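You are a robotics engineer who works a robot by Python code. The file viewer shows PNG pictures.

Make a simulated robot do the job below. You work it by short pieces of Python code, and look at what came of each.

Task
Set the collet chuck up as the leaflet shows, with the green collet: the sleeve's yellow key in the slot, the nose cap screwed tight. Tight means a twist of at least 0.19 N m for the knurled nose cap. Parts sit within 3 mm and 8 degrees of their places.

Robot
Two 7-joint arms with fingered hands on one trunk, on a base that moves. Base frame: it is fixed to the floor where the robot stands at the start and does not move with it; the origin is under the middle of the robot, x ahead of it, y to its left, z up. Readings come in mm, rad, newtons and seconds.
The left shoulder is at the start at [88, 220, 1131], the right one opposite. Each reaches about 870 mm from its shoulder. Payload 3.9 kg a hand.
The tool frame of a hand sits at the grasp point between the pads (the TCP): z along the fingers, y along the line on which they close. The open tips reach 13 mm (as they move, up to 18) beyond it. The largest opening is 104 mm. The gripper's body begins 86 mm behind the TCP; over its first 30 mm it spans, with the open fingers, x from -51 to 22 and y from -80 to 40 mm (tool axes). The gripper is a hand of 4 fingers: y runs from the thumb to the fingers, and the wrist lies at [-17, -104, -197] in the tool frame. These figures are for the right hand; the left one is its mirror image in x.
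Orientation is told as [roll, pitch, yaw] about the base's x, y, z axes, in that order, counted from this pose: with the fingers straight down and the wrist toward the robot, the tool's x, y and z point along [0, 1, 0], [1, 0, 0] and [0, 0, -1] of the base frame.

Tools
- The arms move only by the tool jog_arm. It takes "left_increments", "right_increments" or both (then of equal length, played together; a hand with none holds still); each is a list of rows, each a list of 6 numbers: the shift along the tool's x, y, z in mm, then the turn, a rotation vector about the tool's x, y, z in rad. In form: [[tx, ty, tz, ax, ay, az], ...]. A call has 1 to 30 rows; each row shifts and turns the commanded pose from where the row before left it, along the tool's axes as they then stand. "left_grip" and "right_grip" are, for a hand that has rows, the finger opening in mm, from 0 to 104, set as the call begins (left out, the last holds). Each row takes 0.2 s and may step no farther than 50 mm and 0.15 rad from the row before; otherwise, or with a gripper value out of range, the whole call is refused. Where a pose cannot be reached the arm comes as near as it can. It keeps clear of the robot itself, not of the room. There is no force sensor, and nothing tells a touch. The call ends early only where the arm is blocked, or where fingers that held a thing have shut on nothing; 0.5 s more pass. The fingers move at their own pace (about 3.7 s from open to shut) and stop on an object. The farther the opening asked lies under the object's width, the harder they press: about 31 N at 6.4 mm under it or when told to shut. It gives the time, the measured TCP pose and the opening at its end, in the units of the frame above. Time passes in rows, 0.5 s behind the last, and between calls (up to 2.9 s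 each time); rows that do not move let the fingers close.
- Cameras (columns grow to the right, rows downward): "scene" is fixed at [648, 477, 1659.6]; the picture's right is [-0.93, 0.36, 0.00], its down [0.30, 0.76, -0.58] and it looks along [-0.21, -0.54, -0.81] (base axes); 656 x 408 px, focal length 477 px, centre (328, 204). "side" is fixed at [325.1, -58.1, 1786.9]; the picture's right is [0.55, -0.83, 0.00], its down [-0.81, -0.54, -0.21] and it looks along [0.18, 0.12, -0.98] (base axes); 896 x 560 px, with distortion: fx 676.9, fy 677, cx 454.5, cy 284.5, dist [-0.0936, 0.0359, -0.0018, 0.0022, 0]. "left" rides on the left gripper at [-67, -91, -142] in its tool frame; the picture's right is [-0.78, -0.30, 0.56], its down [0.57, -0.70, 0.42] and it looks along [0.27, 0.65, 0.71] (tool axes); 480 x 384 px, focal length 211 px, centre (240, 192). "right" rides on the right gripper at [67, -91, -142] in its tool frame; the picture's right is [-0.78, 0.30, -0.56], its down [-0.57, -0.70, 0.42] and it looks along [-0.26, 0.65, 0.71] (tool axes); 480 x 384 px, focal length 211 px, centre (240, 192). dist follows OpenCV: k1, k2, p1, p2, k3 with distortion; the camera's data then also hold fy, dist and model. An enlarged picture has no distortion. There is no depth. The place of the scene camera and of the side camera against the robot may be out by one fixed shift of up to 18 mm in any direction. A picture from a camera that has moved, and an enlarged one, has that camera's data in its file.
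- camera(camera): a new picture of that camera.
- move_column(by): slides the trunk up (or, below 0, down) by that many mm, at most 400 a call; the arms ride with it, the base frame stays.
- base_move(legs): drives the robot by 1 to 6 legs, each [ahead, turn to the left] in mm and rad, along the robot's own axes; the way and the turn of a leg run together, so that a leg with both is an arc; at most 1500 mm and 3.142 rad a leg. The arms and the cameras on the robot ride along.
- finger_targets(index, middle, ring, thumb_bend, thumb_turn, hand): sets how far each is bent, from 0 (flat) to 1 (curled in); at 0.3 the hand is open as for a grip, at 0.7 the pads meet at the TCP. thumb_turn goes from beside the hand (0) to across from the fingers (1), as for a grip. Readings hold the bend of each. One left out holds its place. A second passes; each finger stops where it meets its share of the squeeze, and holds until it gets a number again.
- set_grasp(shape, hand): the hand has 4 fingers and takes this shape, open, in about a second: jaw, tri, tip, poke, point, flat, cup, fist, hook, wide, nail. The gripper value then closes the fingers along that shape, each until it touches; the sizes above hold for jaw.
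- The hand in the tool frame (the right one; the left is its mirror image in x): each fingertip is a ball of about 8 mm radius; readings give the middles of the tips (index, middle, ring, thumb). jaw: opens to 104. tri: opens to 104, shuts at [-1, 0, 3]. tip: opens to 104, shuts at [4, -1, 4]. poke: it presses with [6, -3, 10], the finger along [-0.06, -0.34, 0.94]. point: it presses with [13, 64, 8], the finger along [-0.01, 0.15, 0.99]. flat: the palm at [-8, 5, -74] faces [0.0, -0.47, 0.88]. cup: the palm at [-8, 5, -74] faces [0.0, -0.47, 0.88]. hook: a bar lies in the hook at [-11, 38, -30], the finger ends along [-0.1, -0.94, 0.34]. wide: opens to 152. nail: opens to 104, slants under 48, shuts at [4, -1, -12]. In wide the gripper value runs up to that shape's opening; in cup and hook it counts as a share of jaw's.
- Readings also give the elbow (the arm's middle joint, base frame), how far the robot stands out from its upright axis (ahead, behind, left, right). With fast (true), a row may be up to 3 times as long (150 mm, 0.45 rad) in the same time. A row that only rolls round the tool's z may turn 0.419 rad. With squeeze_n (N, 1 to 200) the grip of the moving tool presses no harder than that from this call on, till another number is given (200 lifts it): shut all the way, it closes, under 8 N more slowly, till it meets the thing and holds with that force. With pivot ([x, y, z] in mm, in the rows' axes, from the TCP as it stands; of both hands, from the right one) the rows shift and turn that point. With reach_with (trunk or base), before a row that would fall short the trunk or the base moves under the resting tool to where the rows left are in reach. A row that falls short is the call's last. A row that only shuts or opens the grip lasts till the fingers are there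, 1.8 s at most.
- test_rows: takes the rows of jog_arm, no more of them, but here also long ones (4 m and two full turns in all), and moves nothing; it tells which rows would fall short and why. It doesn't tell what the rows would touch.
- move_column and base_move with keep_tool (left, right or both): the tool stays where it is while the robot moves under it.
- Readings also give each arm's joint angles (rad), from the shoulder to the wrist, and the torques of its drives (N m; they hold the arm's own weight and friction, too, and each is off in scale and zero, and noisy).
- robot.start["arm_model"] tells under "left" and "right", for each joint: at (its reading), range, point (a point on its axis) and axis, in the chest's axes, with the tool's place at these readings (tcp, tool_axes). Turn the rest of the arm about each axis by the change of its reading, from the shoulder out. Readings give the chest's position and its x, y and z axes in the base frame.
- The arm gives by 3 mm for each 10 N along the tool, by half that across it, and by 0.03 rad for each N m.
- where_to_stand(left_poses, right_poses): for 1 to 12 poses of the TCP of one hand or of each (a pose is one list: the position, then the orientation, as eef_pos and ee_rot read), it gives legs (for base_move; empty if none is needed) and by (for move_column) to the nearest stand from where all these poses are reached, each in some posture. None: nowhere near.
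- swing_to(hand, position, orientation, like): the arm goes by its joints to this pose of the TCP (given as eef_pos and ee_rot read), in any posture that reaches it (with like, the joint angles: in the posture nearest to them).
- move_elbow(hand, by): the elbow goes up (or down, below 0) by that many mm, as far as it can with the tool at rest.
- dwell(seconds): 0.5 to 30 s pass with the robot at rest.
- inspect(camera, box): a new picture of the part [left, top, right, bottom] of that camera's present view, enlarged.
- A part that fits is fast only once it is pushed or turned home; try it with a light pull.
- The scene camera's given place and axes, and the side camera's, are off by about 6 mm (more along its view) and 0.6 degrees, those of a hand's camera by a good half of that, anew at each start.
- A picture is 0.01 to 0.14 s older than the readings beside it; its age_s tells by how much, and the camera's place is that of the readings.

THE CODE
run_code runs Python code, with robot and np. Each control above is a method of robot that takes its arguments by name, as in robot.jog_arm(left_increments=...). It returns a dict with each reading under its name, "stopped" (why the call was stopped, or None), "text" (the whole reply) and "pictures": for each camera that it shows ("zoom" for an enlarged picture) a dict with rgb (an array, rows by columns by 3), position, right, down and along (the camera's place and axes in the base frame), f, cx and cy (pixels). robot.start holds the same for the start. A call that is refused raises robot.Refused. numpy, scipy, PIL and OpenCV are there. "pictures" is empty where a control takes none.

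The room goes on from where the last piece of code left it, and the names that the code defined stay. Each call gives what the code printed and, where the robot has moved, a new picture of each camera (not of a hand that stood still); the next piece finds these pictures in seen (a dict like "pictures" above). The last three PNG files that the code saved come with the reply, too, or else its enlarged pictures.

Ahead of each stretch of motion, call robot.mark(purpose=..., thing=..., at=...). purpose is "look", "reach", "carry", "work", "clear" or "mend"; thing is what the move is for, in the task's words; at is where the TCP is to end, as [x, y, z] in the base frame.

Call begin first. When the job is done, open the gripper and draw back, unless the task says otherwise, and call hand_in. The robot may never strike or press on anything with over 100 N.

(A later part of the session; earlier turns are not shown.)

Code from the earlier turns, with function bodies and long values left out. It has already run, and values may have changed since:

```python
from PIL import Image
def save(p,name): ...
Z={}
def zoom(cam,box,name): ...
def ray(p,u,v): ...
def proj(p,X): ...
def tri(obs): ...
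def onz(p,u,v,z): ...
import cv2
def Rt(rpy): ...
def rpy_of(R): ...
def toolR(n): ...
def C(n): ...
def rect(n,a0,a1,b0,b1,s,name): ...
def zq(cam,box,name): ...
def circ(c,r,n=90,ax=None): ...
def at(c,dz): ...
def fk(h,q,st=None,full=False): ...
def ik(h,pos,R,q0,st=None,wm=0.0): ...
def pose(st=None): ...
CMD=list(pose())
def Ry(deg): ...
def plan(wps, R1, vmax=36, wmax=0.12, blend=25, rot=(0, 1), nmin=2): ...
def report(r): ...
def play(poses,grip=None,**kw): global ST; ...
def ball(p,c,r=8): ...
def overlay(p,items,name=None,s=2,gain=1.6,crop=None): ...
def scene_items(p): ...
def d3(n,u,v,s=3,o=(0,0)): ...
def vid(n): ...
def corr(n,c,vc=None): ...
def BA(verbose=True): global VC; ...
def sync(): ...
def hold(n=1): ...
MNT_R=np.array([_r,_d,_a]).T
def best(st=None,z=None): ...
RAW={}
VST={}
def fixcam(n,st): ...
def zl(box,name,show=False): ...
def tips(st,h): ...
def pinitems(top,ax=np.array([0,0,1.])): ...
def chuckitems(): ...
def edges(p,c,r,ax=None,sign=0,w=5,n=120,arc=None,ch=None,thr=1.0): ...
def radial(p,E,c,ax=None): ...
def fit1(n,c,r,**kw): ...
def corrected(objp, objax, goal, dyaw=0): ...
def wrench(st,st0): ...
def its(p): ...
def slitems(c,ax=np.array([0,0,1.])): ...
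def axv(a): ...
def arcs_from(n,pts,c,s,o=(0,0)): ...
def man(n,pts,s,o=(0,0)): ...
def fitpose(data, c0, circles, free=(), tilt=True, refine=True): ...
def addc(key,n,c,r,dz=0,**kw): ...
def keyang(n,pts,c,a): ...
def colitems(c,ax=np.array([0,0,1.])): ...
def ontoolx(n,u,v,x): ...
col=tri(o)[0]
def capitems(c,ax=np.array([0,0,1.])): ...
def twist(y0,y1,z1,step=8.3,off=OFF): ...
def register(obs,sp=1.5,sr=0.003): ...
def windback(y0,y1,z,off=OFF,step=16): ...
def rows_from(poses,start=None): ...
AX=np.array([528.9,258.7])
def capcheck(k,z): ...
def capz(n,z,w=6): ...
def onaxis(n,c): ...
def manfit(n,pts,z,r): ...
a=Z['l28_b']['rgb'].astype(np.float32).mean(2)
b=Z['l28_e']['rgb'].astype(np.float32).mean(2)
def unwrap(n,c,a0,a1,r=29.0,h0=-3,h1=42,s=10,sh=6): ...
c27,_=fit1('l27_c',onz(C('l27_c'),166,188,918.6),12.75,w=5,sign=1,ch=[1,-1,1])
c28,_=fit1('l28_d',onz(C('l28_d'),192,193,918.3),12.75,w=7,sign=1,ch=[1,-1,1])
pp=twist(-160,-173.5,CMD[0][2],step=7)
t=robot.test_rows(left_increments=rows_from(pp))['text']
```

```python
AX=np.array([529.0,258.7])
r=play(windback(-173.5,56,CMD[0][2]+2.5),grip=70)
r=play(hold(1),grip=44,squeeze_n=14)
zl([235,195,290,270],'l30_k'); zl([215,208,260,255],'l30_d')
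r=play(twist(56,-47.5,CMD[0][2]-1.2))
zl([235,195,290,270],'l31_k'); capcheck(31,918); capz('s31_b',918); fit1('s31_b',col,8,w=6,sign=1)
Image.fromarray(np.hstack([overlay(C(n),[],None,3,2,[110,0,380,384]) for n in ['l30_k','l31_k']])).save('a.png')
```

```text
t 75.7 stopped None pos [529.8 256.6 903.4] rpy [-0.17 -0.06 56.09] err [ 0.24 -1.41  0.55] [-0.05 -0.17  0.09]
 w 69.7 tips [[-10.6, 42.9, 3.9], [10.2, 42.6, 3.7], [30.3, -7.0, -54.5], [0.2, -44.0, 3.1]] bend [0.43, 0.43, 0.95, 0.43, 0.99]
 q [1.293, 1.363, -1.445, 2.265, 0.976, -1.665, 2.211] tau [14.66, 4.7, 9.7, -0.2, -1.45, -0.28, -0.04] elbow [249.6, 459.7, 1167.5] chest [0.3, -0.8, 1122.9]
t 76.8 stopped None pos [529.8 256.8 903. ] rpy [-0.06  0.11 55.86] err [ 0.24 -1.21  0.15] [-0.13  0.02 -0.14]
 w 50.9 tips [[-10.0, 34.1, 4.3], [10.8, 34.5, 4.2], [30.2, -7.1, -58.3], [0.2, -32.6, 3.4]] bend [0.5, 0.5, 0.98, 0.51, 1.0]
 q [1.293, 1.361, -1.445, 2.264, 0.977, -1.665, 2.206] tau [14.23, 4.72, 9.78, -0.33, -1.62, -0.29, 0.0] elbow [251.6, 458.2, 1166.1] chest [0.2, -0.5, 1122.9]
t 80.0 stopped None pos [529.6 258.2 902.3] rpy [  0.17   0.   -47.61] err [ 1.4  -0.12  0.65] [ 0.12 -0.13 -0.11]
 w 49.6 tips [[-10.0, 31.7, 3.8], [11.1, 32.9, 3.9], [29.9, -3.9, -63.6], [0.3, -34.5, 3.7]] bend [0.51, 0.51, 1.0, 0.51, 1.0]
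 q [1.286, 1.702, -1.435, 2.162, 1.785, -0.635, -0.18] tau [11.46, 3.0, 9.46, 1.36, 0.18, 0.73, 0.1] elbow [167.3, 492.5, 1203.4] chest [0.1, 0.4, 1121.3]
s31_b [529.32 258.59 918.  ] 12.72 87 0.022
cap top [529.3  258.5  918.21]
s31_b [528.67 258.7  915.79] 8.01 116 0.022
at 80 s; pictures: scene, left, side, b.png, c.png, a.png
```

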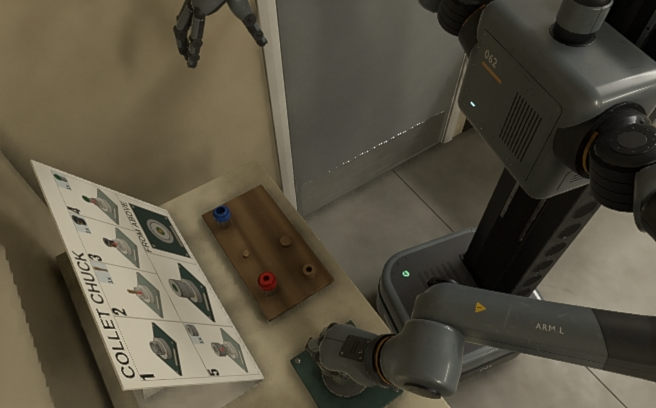

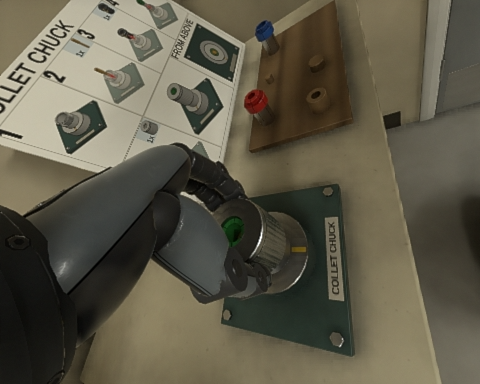

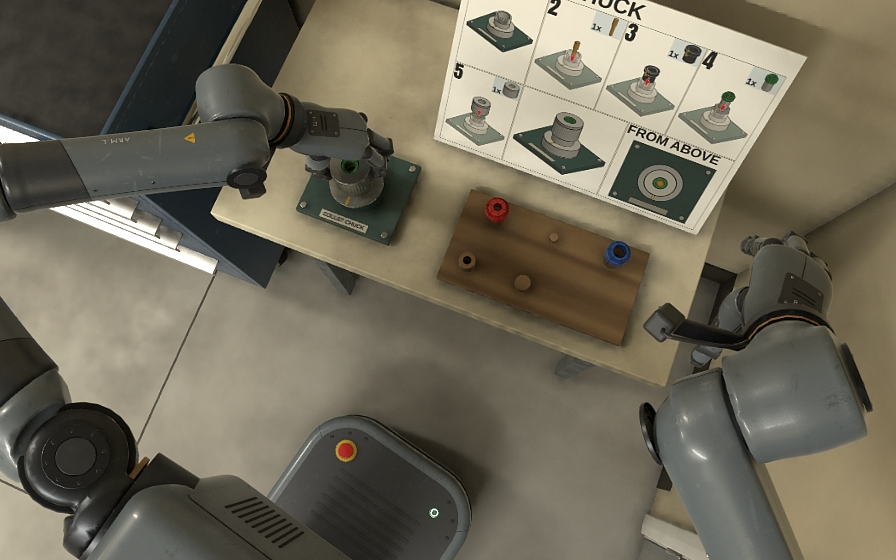

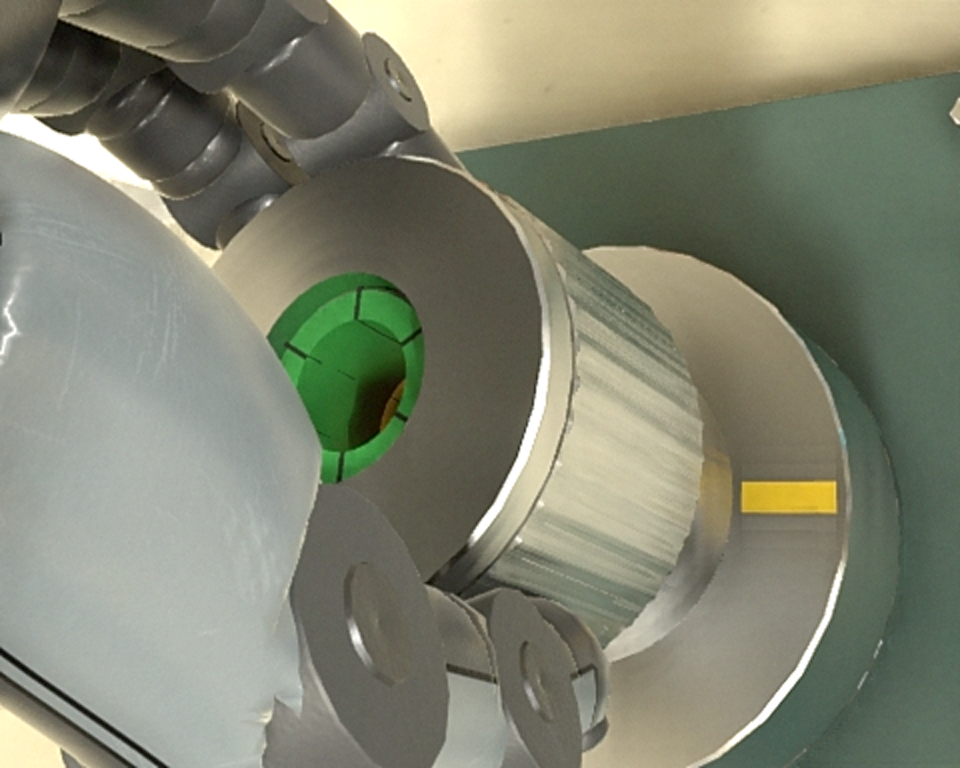

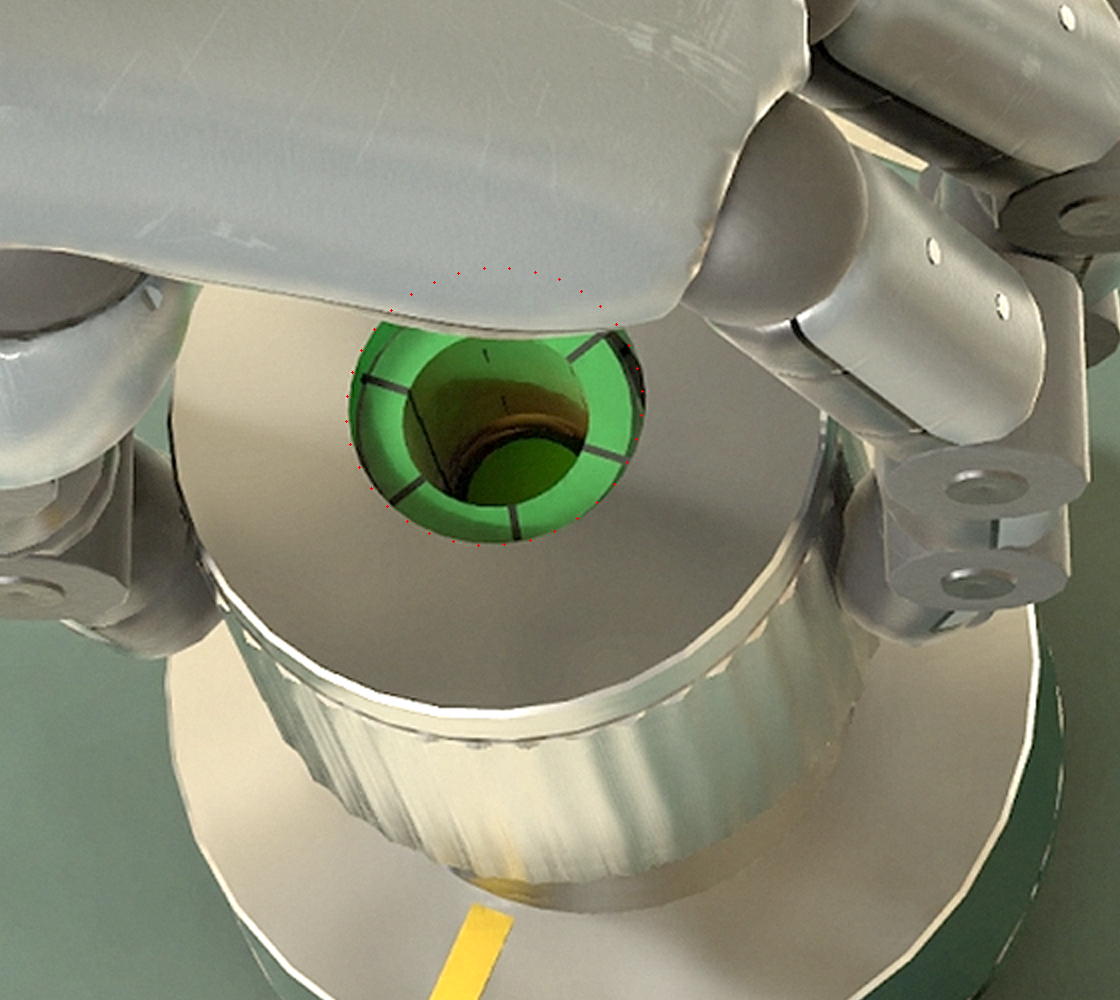

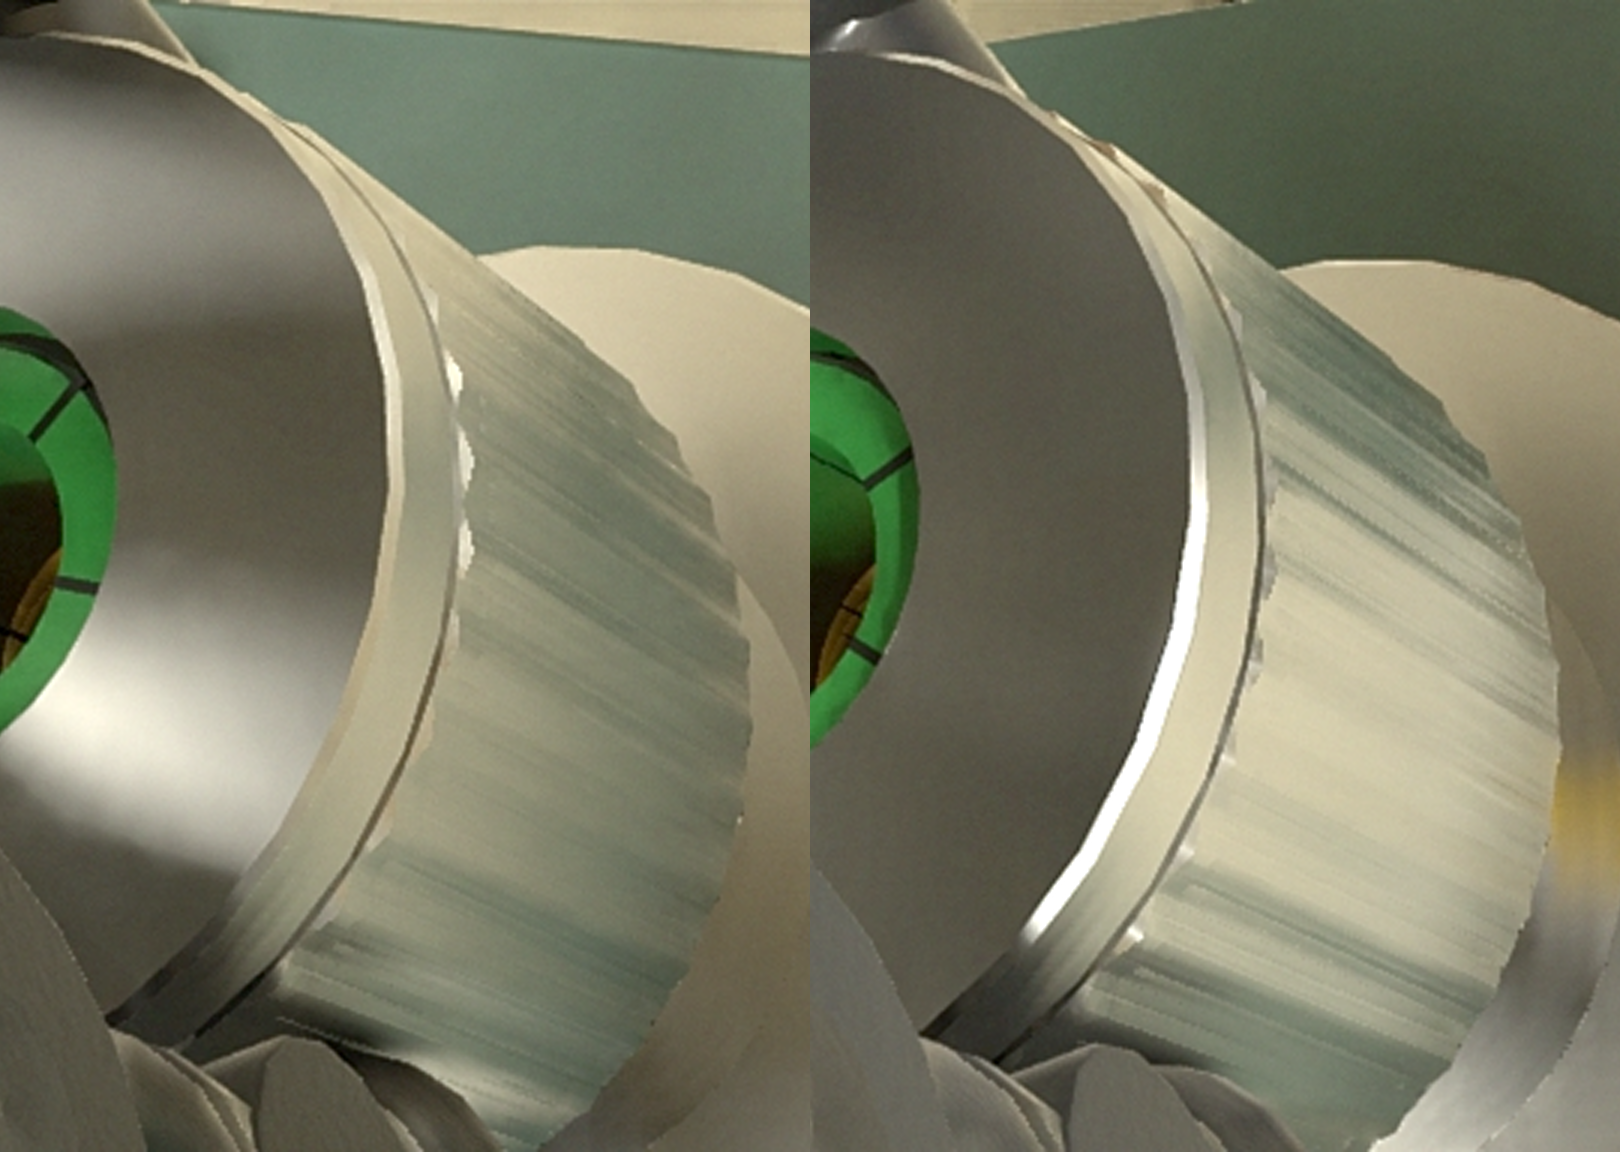

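```python
r=play(twist(-47.5,-169,CMD[0][2]-0.6))
zl([235,195,290,270],'l32_k'); zl([215,208,260,255],'l32_d'); zl([215,150,420,365],'l32_b'); zq('side',[300,135,400,205],'s32_b')
Image.fromarray(np.hstack([overlay(C(n),[],None,3,2,[110,0,380,384]) for n in ['l31_k','l32_k']])).save('a.png')
Image.fromarray(np.hstack([overlay(C(n),[],None,3,2.5,[80,40,340,350]) for n in ['l29_d','l32_d']])).save('b.png')
```

```text
t 83.6 stopped None pos [530.  258.3 902. ] rpy [   0.46    0.4  -168.97] err [ 0.91 -1.28  0.95] [-0.37 -0.48  0.03]
 w 49.4 tips [[-10.0, 31.7, 3.8], [11.2, 31.9, 4.4], [29.9, -3.9, -63.6], [-1.1, -35.2, 3.4]] bend [0.51, 0.51, 1.0, 0.51, 1.0]
 q [1.372, 1.072, -1.312, 1.45, 2.152, -1.897, -2.232] tau [18.24, 3.78, 9.22, 0.62, 0.65, -0.19, -0.19] elbow [312.0, 402.6, 1156.6] chest [1.2, 1.9, 1121.7]
at 84 s; pictures: scene, left, side, a.png, b.png
```

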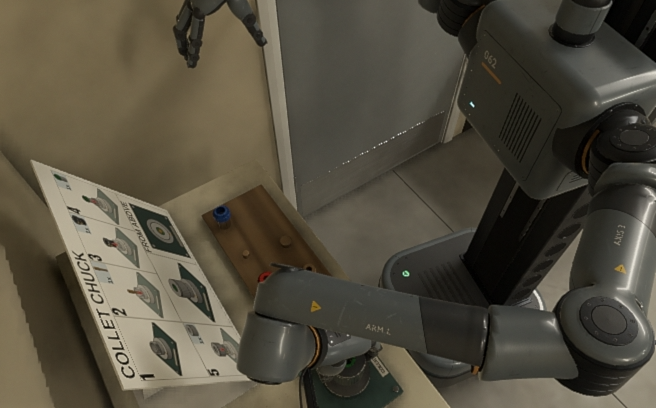

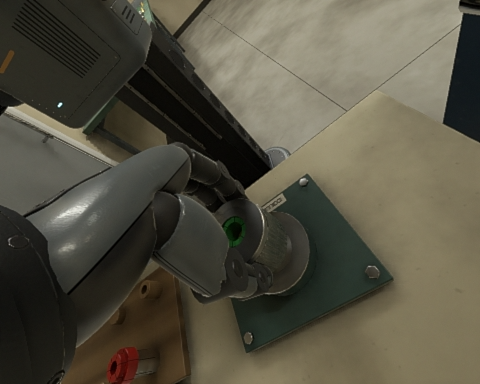

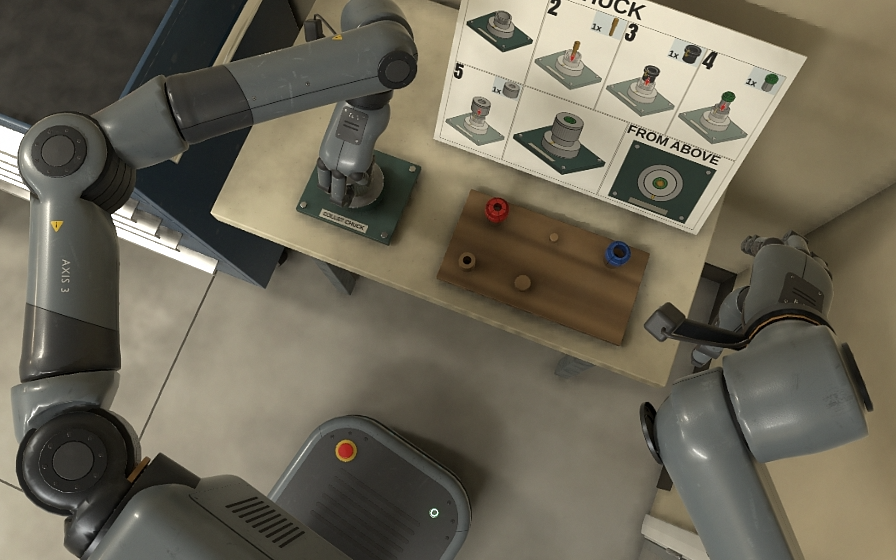

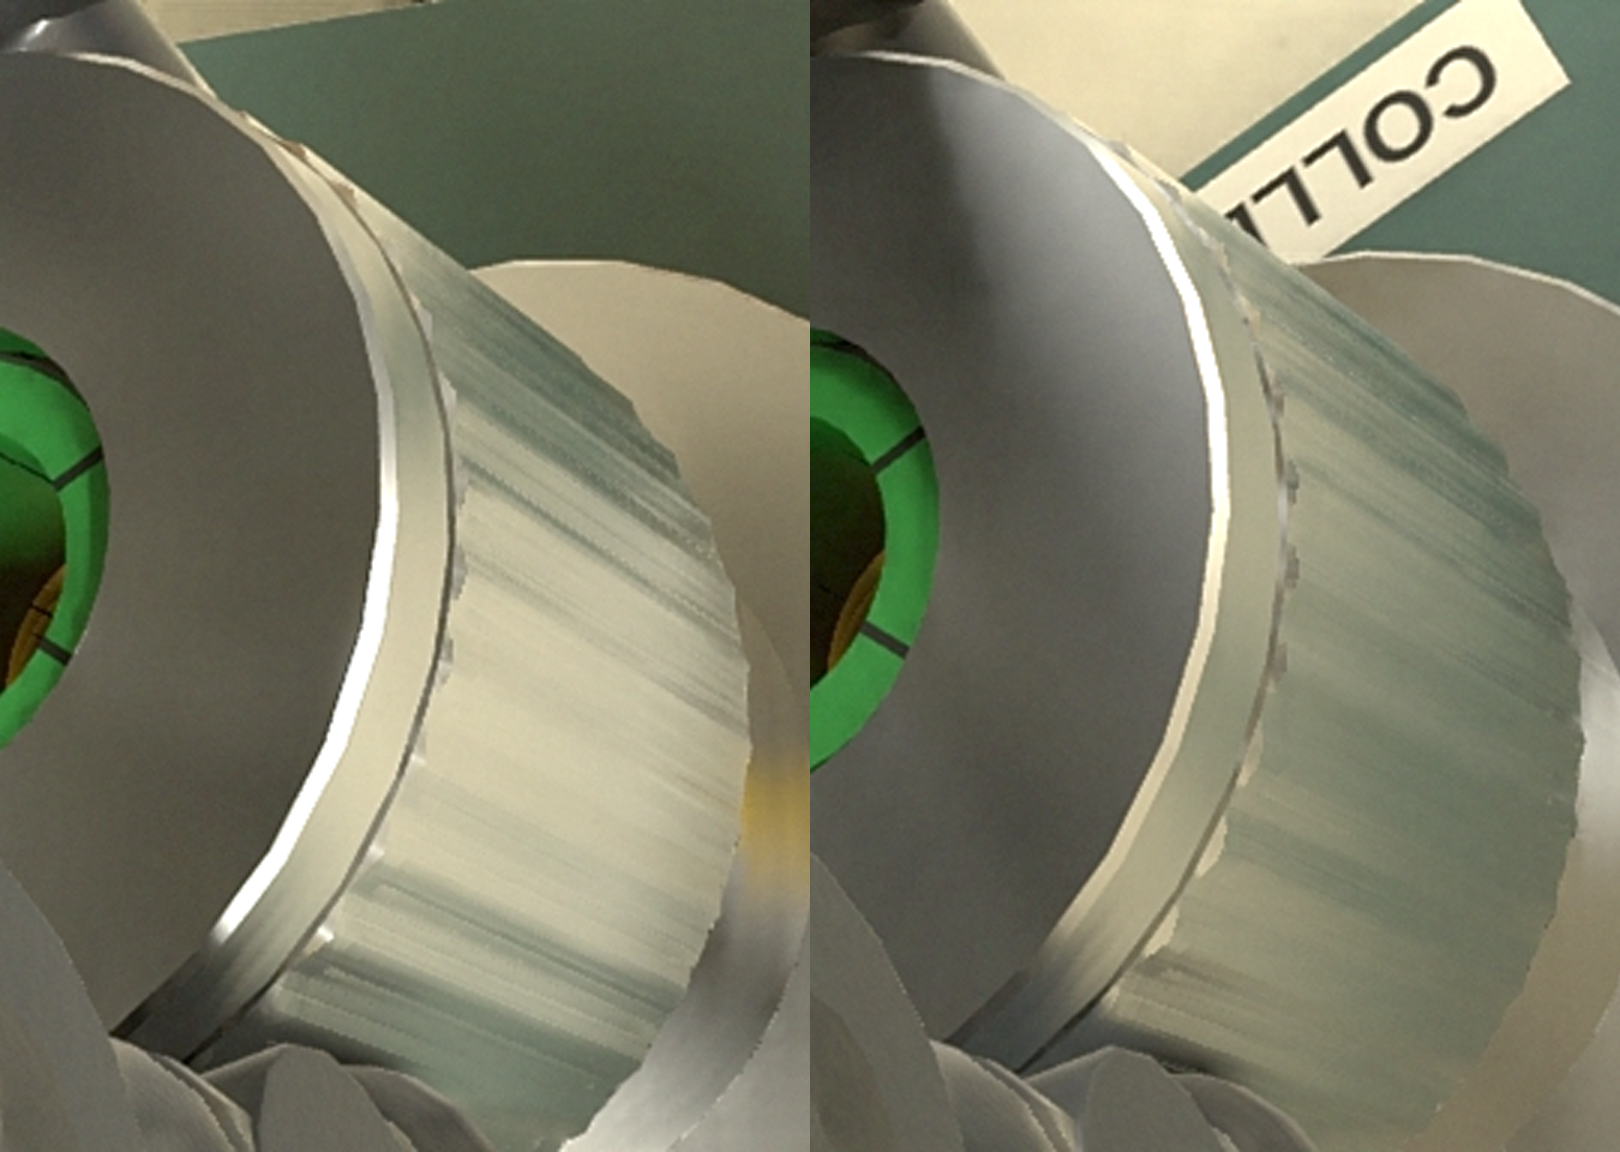

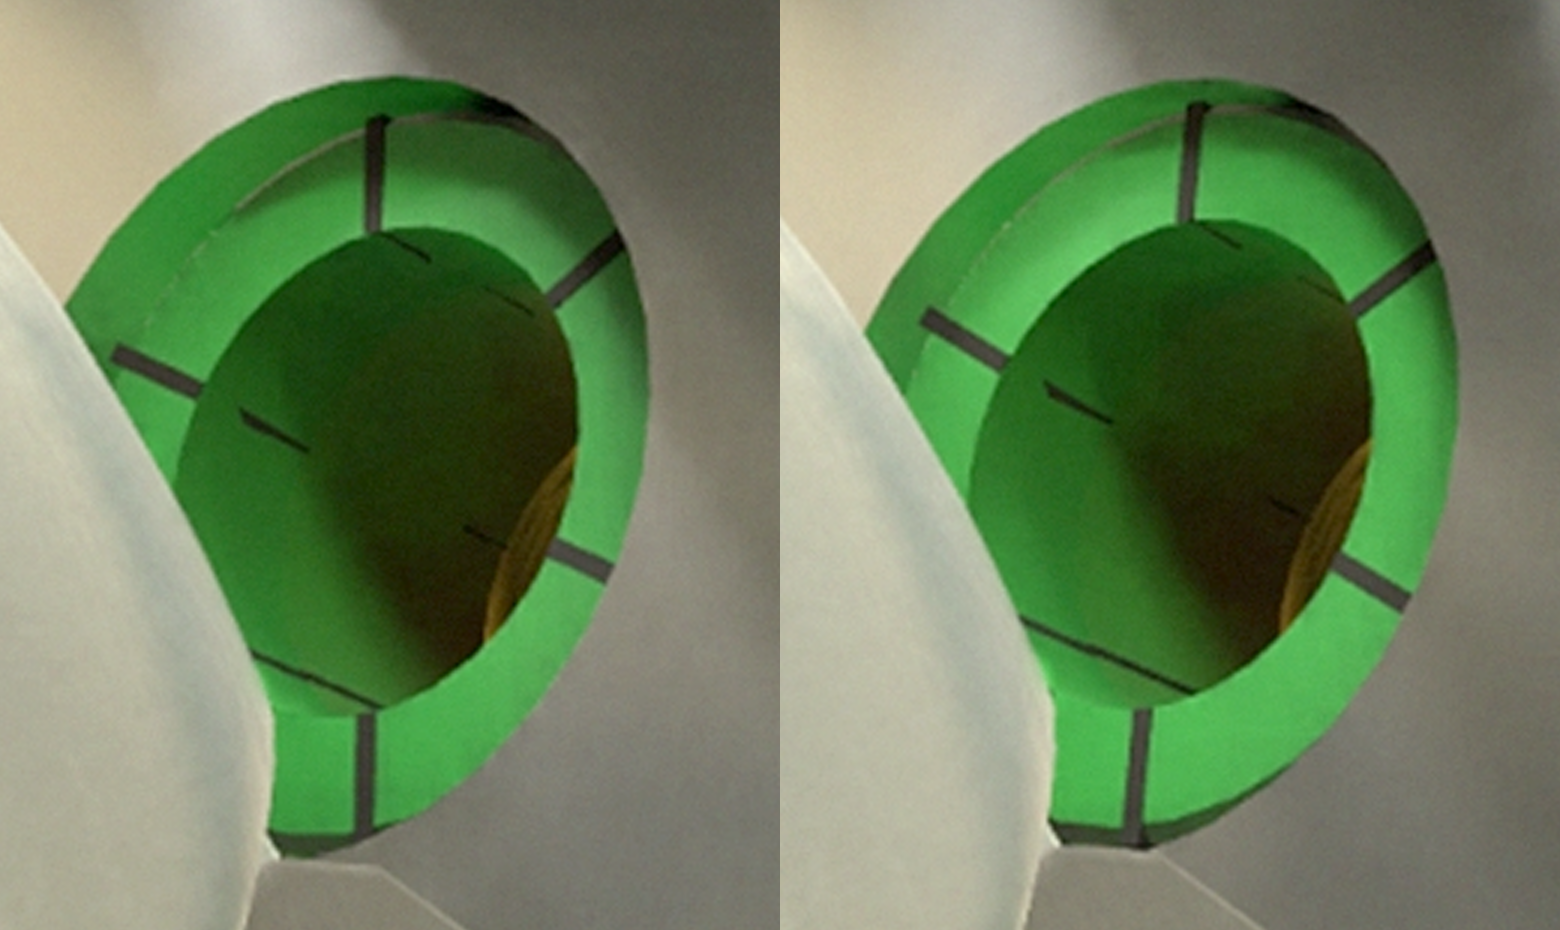

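```python
def stroke(k,yfrom,y0=58,y1=-171.5,up=0.8):
    play(windback(yfrom,y0,CMD[0][2]+up),grip=70)
    play(hold(1),grip=44,squeeze_n=14)
    zl([235,195,290,270],f'l{k}_k')
    play(twist(y0,y1,CMD[0][2]-1.6))
    zl([235,195,290,270],f'l{k+1}_k'); zl([215,208,260,255],f'l{k+1}_d'); zl([215,150,420,365],f'l{k+1}_b'); zq('side',[300,135,400,205],f's{k+1}_b')
    Image.fromarray(np.hstack([overlay(C(n),[],None,3,2,[110,0,380,384]) for n in [f'l{k}_k',f'l{k+1}_k']])).save('a.png')
    Image.fromarray(np.hstack([overlay(C(n),[],None,3,2.5,[80,40,340,350]) for n in [f'l{k-1}_d',f'l{k+1}_d']])).save('b.png')
stroke(33,-169)
```

```text
t 88.3 stopped None pos [527.4 255.4 902.2] rpy [ 0.06  0.06 58.21] err [-2.18 -2.63  0.35] [-0.02  0.08  0.21]
 w 70.8 tips [[-11.3, 41.9, 4.0], [10.8, 43.6, 4.4], [29.8, -6.9, -54.4], [-0.6, -43.8, 2.9]] bend [0.43, 0.43, 0.95, 0.42, 0.99]
 q [1.346, 1.353, -1.497, 2.258, 1.007, -1.67, 2.253] tau [14.5, 4.32, 9.74, -0.54, -1.42, -0.3, -0.05] elbow [254.4, 454.5, 1173.3] chest [0.4, -0.1, 1121.8]
t 89.7 stopped None pos [528.5 257.2 901.3] rpy [ 0.17 -0.06 58.1 ] err [-1.08 -0.83 -0.55] [0.14 0.12 0.1 ]
 w 49.8 tips [[-9.7, 34.5, 4.4], [11.2, 32.8, 3.8], [29.7, -6.4, -59.5], [-0.3, -32.8, 3.0]] bend [0.5, 0.51, 0.99, 0.51, 1.0]
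 q [1.346, 1.351, -1.497, 2.257, 1.007, -1.67, 2.25] tau [14.19, 2.88, 9.68, 0.97, -1.19, 0.16, -0.04] elbow [254.4, 454.5, 1173.3] chest [0.7, 0.4, 1121.8]
t 96.1 stopped None pos [527.9 256.7 900.4] rpy [   0.17    0.06 -171.6 ] err [-1.23 -2.88  0.15] [-0.16 -0.08 -0.1 ]
 w 48.8 tips [[-10.3, 30.6, 3.6], [11.8, 30.4, 3.7], [30.3, -4.7, -63.8], [-1.0, -35.7, 2.9]] bend [0.52, 0.53, 1.0, 0.52, 1.0]
 q [1.412, 1.066, -1.367, 1.452, 2.162, -1.899, -2.274] tau [16.6, 3.34, 9.04, 0.17, 0.38, -0.13, -0.18] elbow [316.3, 396.2, 1158.8] chest [0.3, 0.8, 1118.8]
at 96 s; pictures: scene, side, a.png, b.png
```

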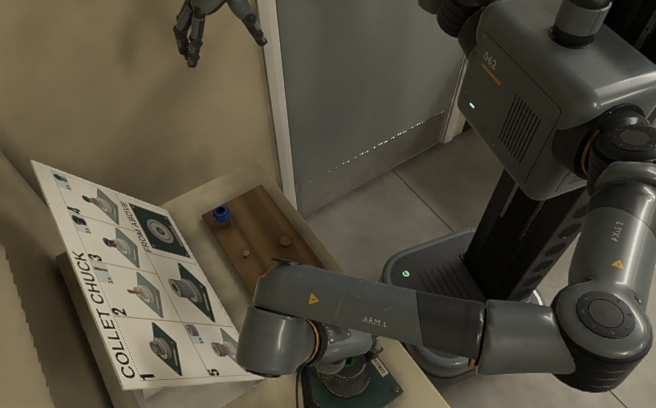

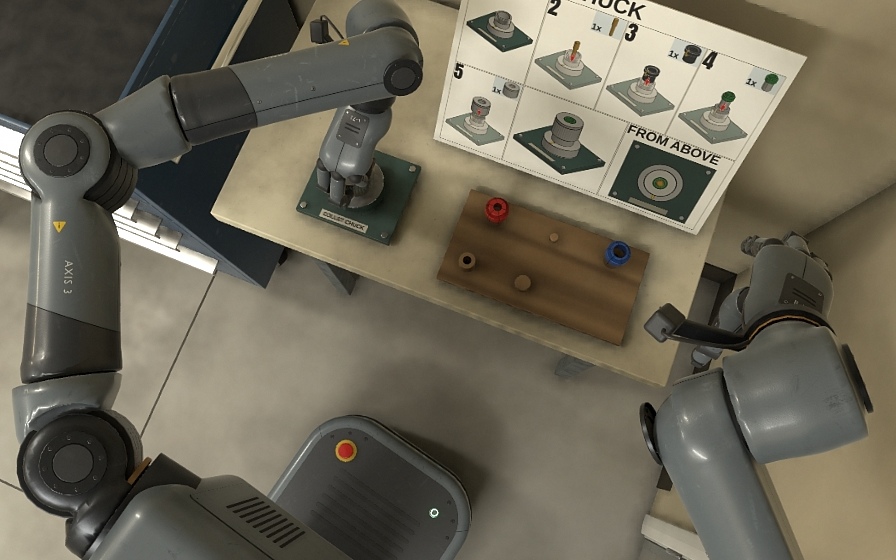

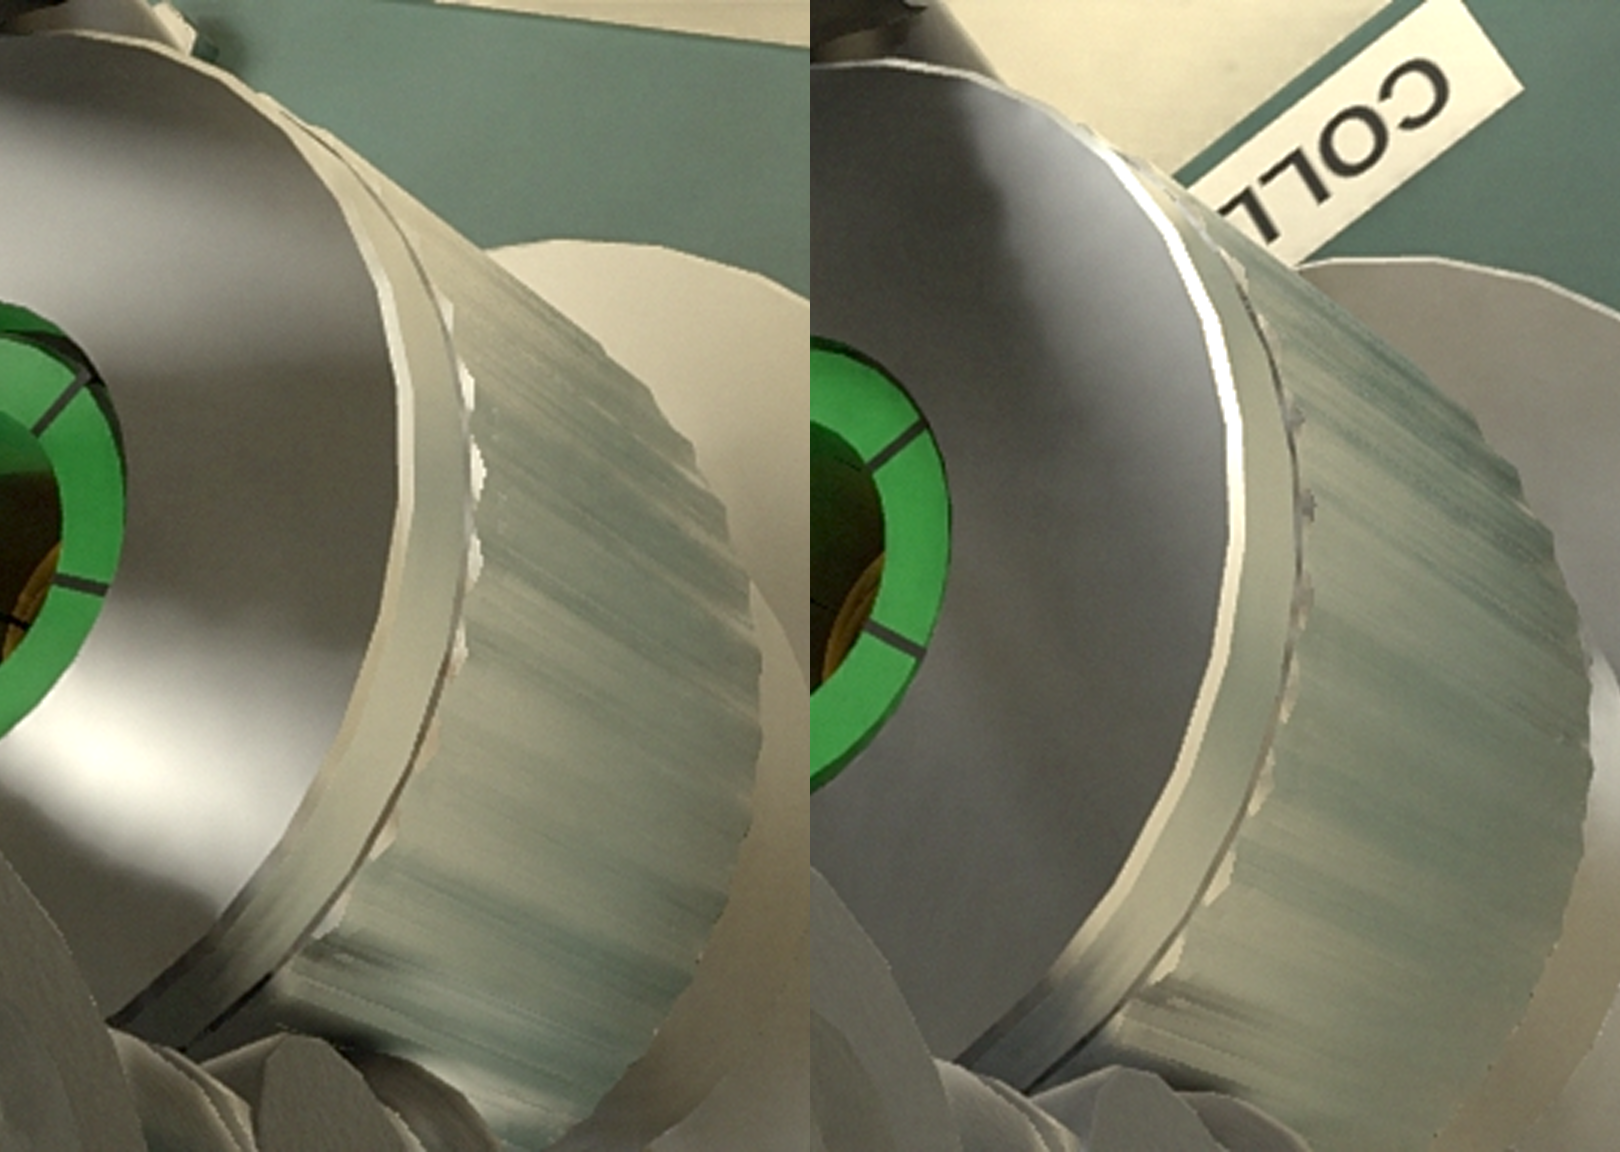

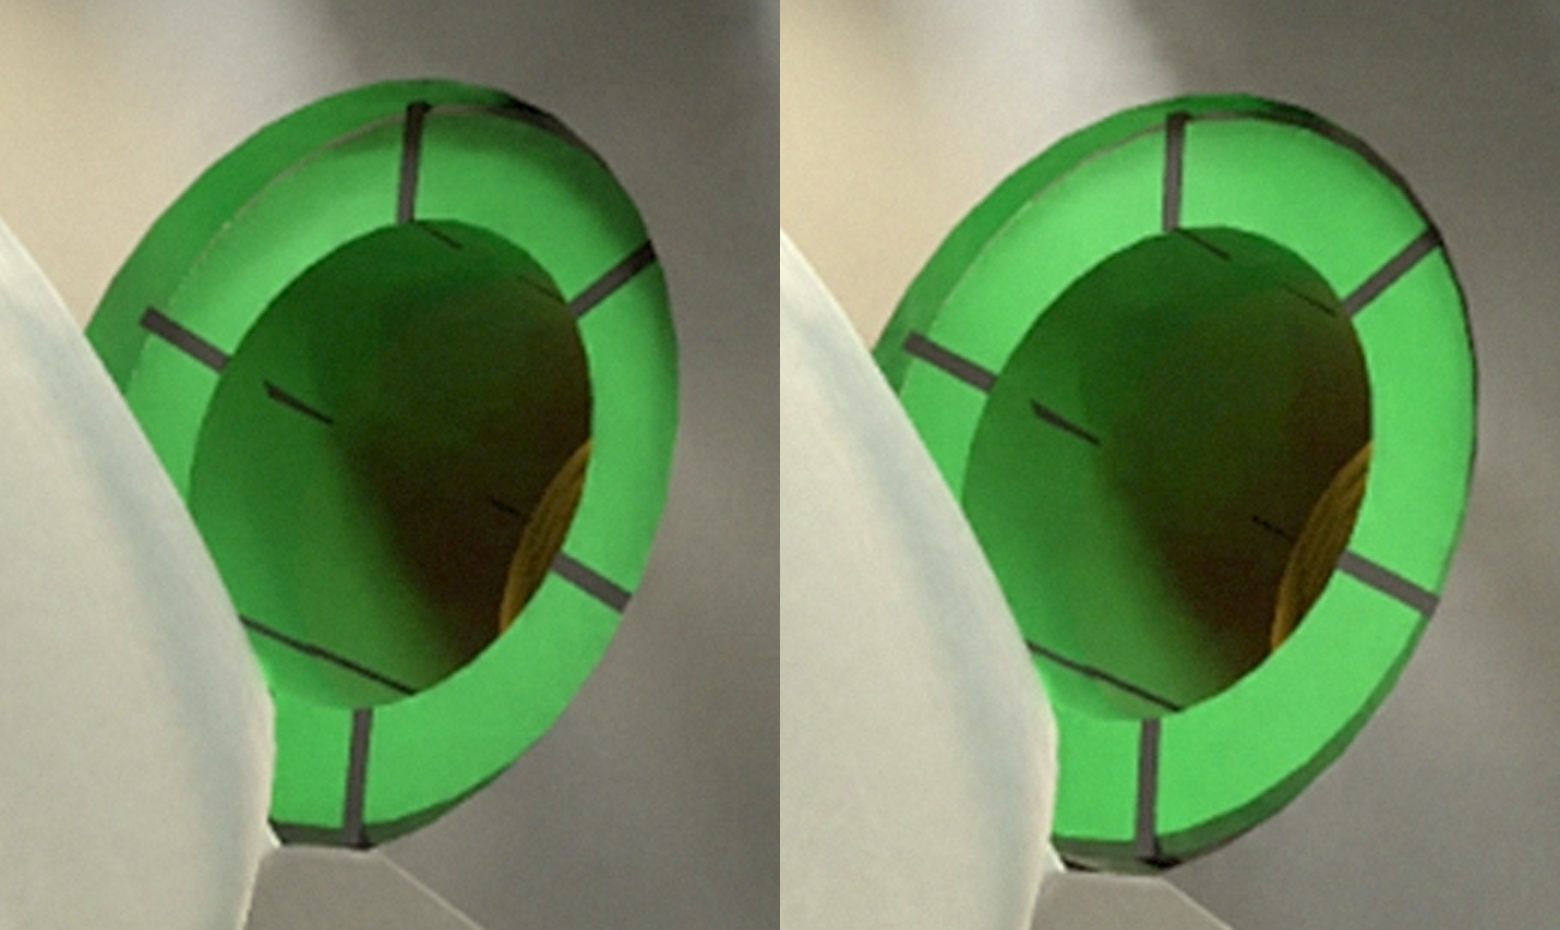

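```python
AX0=AX.copy(); AX=AX+[0.7,1.5]
r=play(windback(-171.5,56,CMD[0][2]+0.8),grip=70)
r=play(hold(1),grip=44,squeeze_n=14)
zl([235,195,290,270],'l35_k'); zl([215,208,260,255],'l35_d')
r=play(twist(56,-47.5,CMD[0][2]-1.0))
zl([235,195,290,270],'l36_k'); capcheck(36,916.5); fit1('s36_b',np.r_[AX0,916.8],12.7,w=5,sign=1,ch=[1,-.5,.5]); fit1('s36_b',col,8,w=6,sign=1)
Image.fromarray(np.hstack([overlay(C(n),[],None,3,2,[110,0,380,384]) for n in ['l35_k','l36_k']])).save('a.png')
```

```text
t 100.7 stopped None pos [528.1 256.5 900. ] rpy [ 0.06  0.23 55.86] err [-2.16 -3.01 -1.05] [-0.16  0.18 -0.14]
 w 70.2 tips [[-10.9, 42.8, 4.0], [10.6, 43.2, 5.1], [29.7, -7.2, -54.0], [-0.2, -44.2, 3.1]] bend [0.43, 0.43, 0.95, 0.43, 0.99]
 q [1.356, 1.368, -1.518, 2.267, 0.993, -1.634, 2.224] tau [14.59, 4.37, 9.62, -0.33, -1.44, -0.3, -0.02] elbow [252.4, 456.6, 1177.5] chest [-0.3, -0.7, 1122.4]
t 102.0 stopped None pos [529.2 255.9 900. ] rpy [ 0.06  0.23 55.86] err [-1.06 -3.61 -1.05] [-0.16  0.18 -0.14]
 w 49.7 tips [[-9.7, 33.3, 3.8], [10.8, 32.6, 3.8], [30.4, -7.0, -60.4], [0.2, -33.5, 3.1]] bend [0.5, 0.51, 0.99, 0.5, 1.0]
 q [1.356, 1.367, -1.518, 2.264, 0.991, -1.635, 2.224] tau [14.19, 3.97, 9.17, 0.4, -1.37, -0.17, -0.01] elbow [252.1, 456.7, 1174.4] chest [-0.2, -0.2, 1122.4]
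t 105.4 stopped None pos [528.7 258.  900.4] rpy [ -0.06  -0.29 -47.96] err [-0.2  -1.82  0.35] [-0.25 -0.15 -0.46]
 w 49.3 tips [[-10.2, 32.0, 3.9], [10.8, 32.6, 3.8], [29.5, -5.3, -63.8], [0.9, -34.7, 2.9]] bend [0.51, 0.51, 1.0, 0.52, 1.0]
 q [1.391, 1.702, -1.555, 2.159, 1.81, -0.607, -0.201] tau [10.36, 2.15, 9.23, 0.49, -0.04, 0.56, 0.03] elbow [168.4, 489.2, 1210.2] chest [-0.0, -0.5, 1120.8]
s36_b [529.15 258.35 916.8 ] 12.7 85 0.018
s36_b [528.66 258.69 915.79] 8.01 114 0.026
at 105 s; pictures: scene, left, side, b.png, c.png, a.png
```

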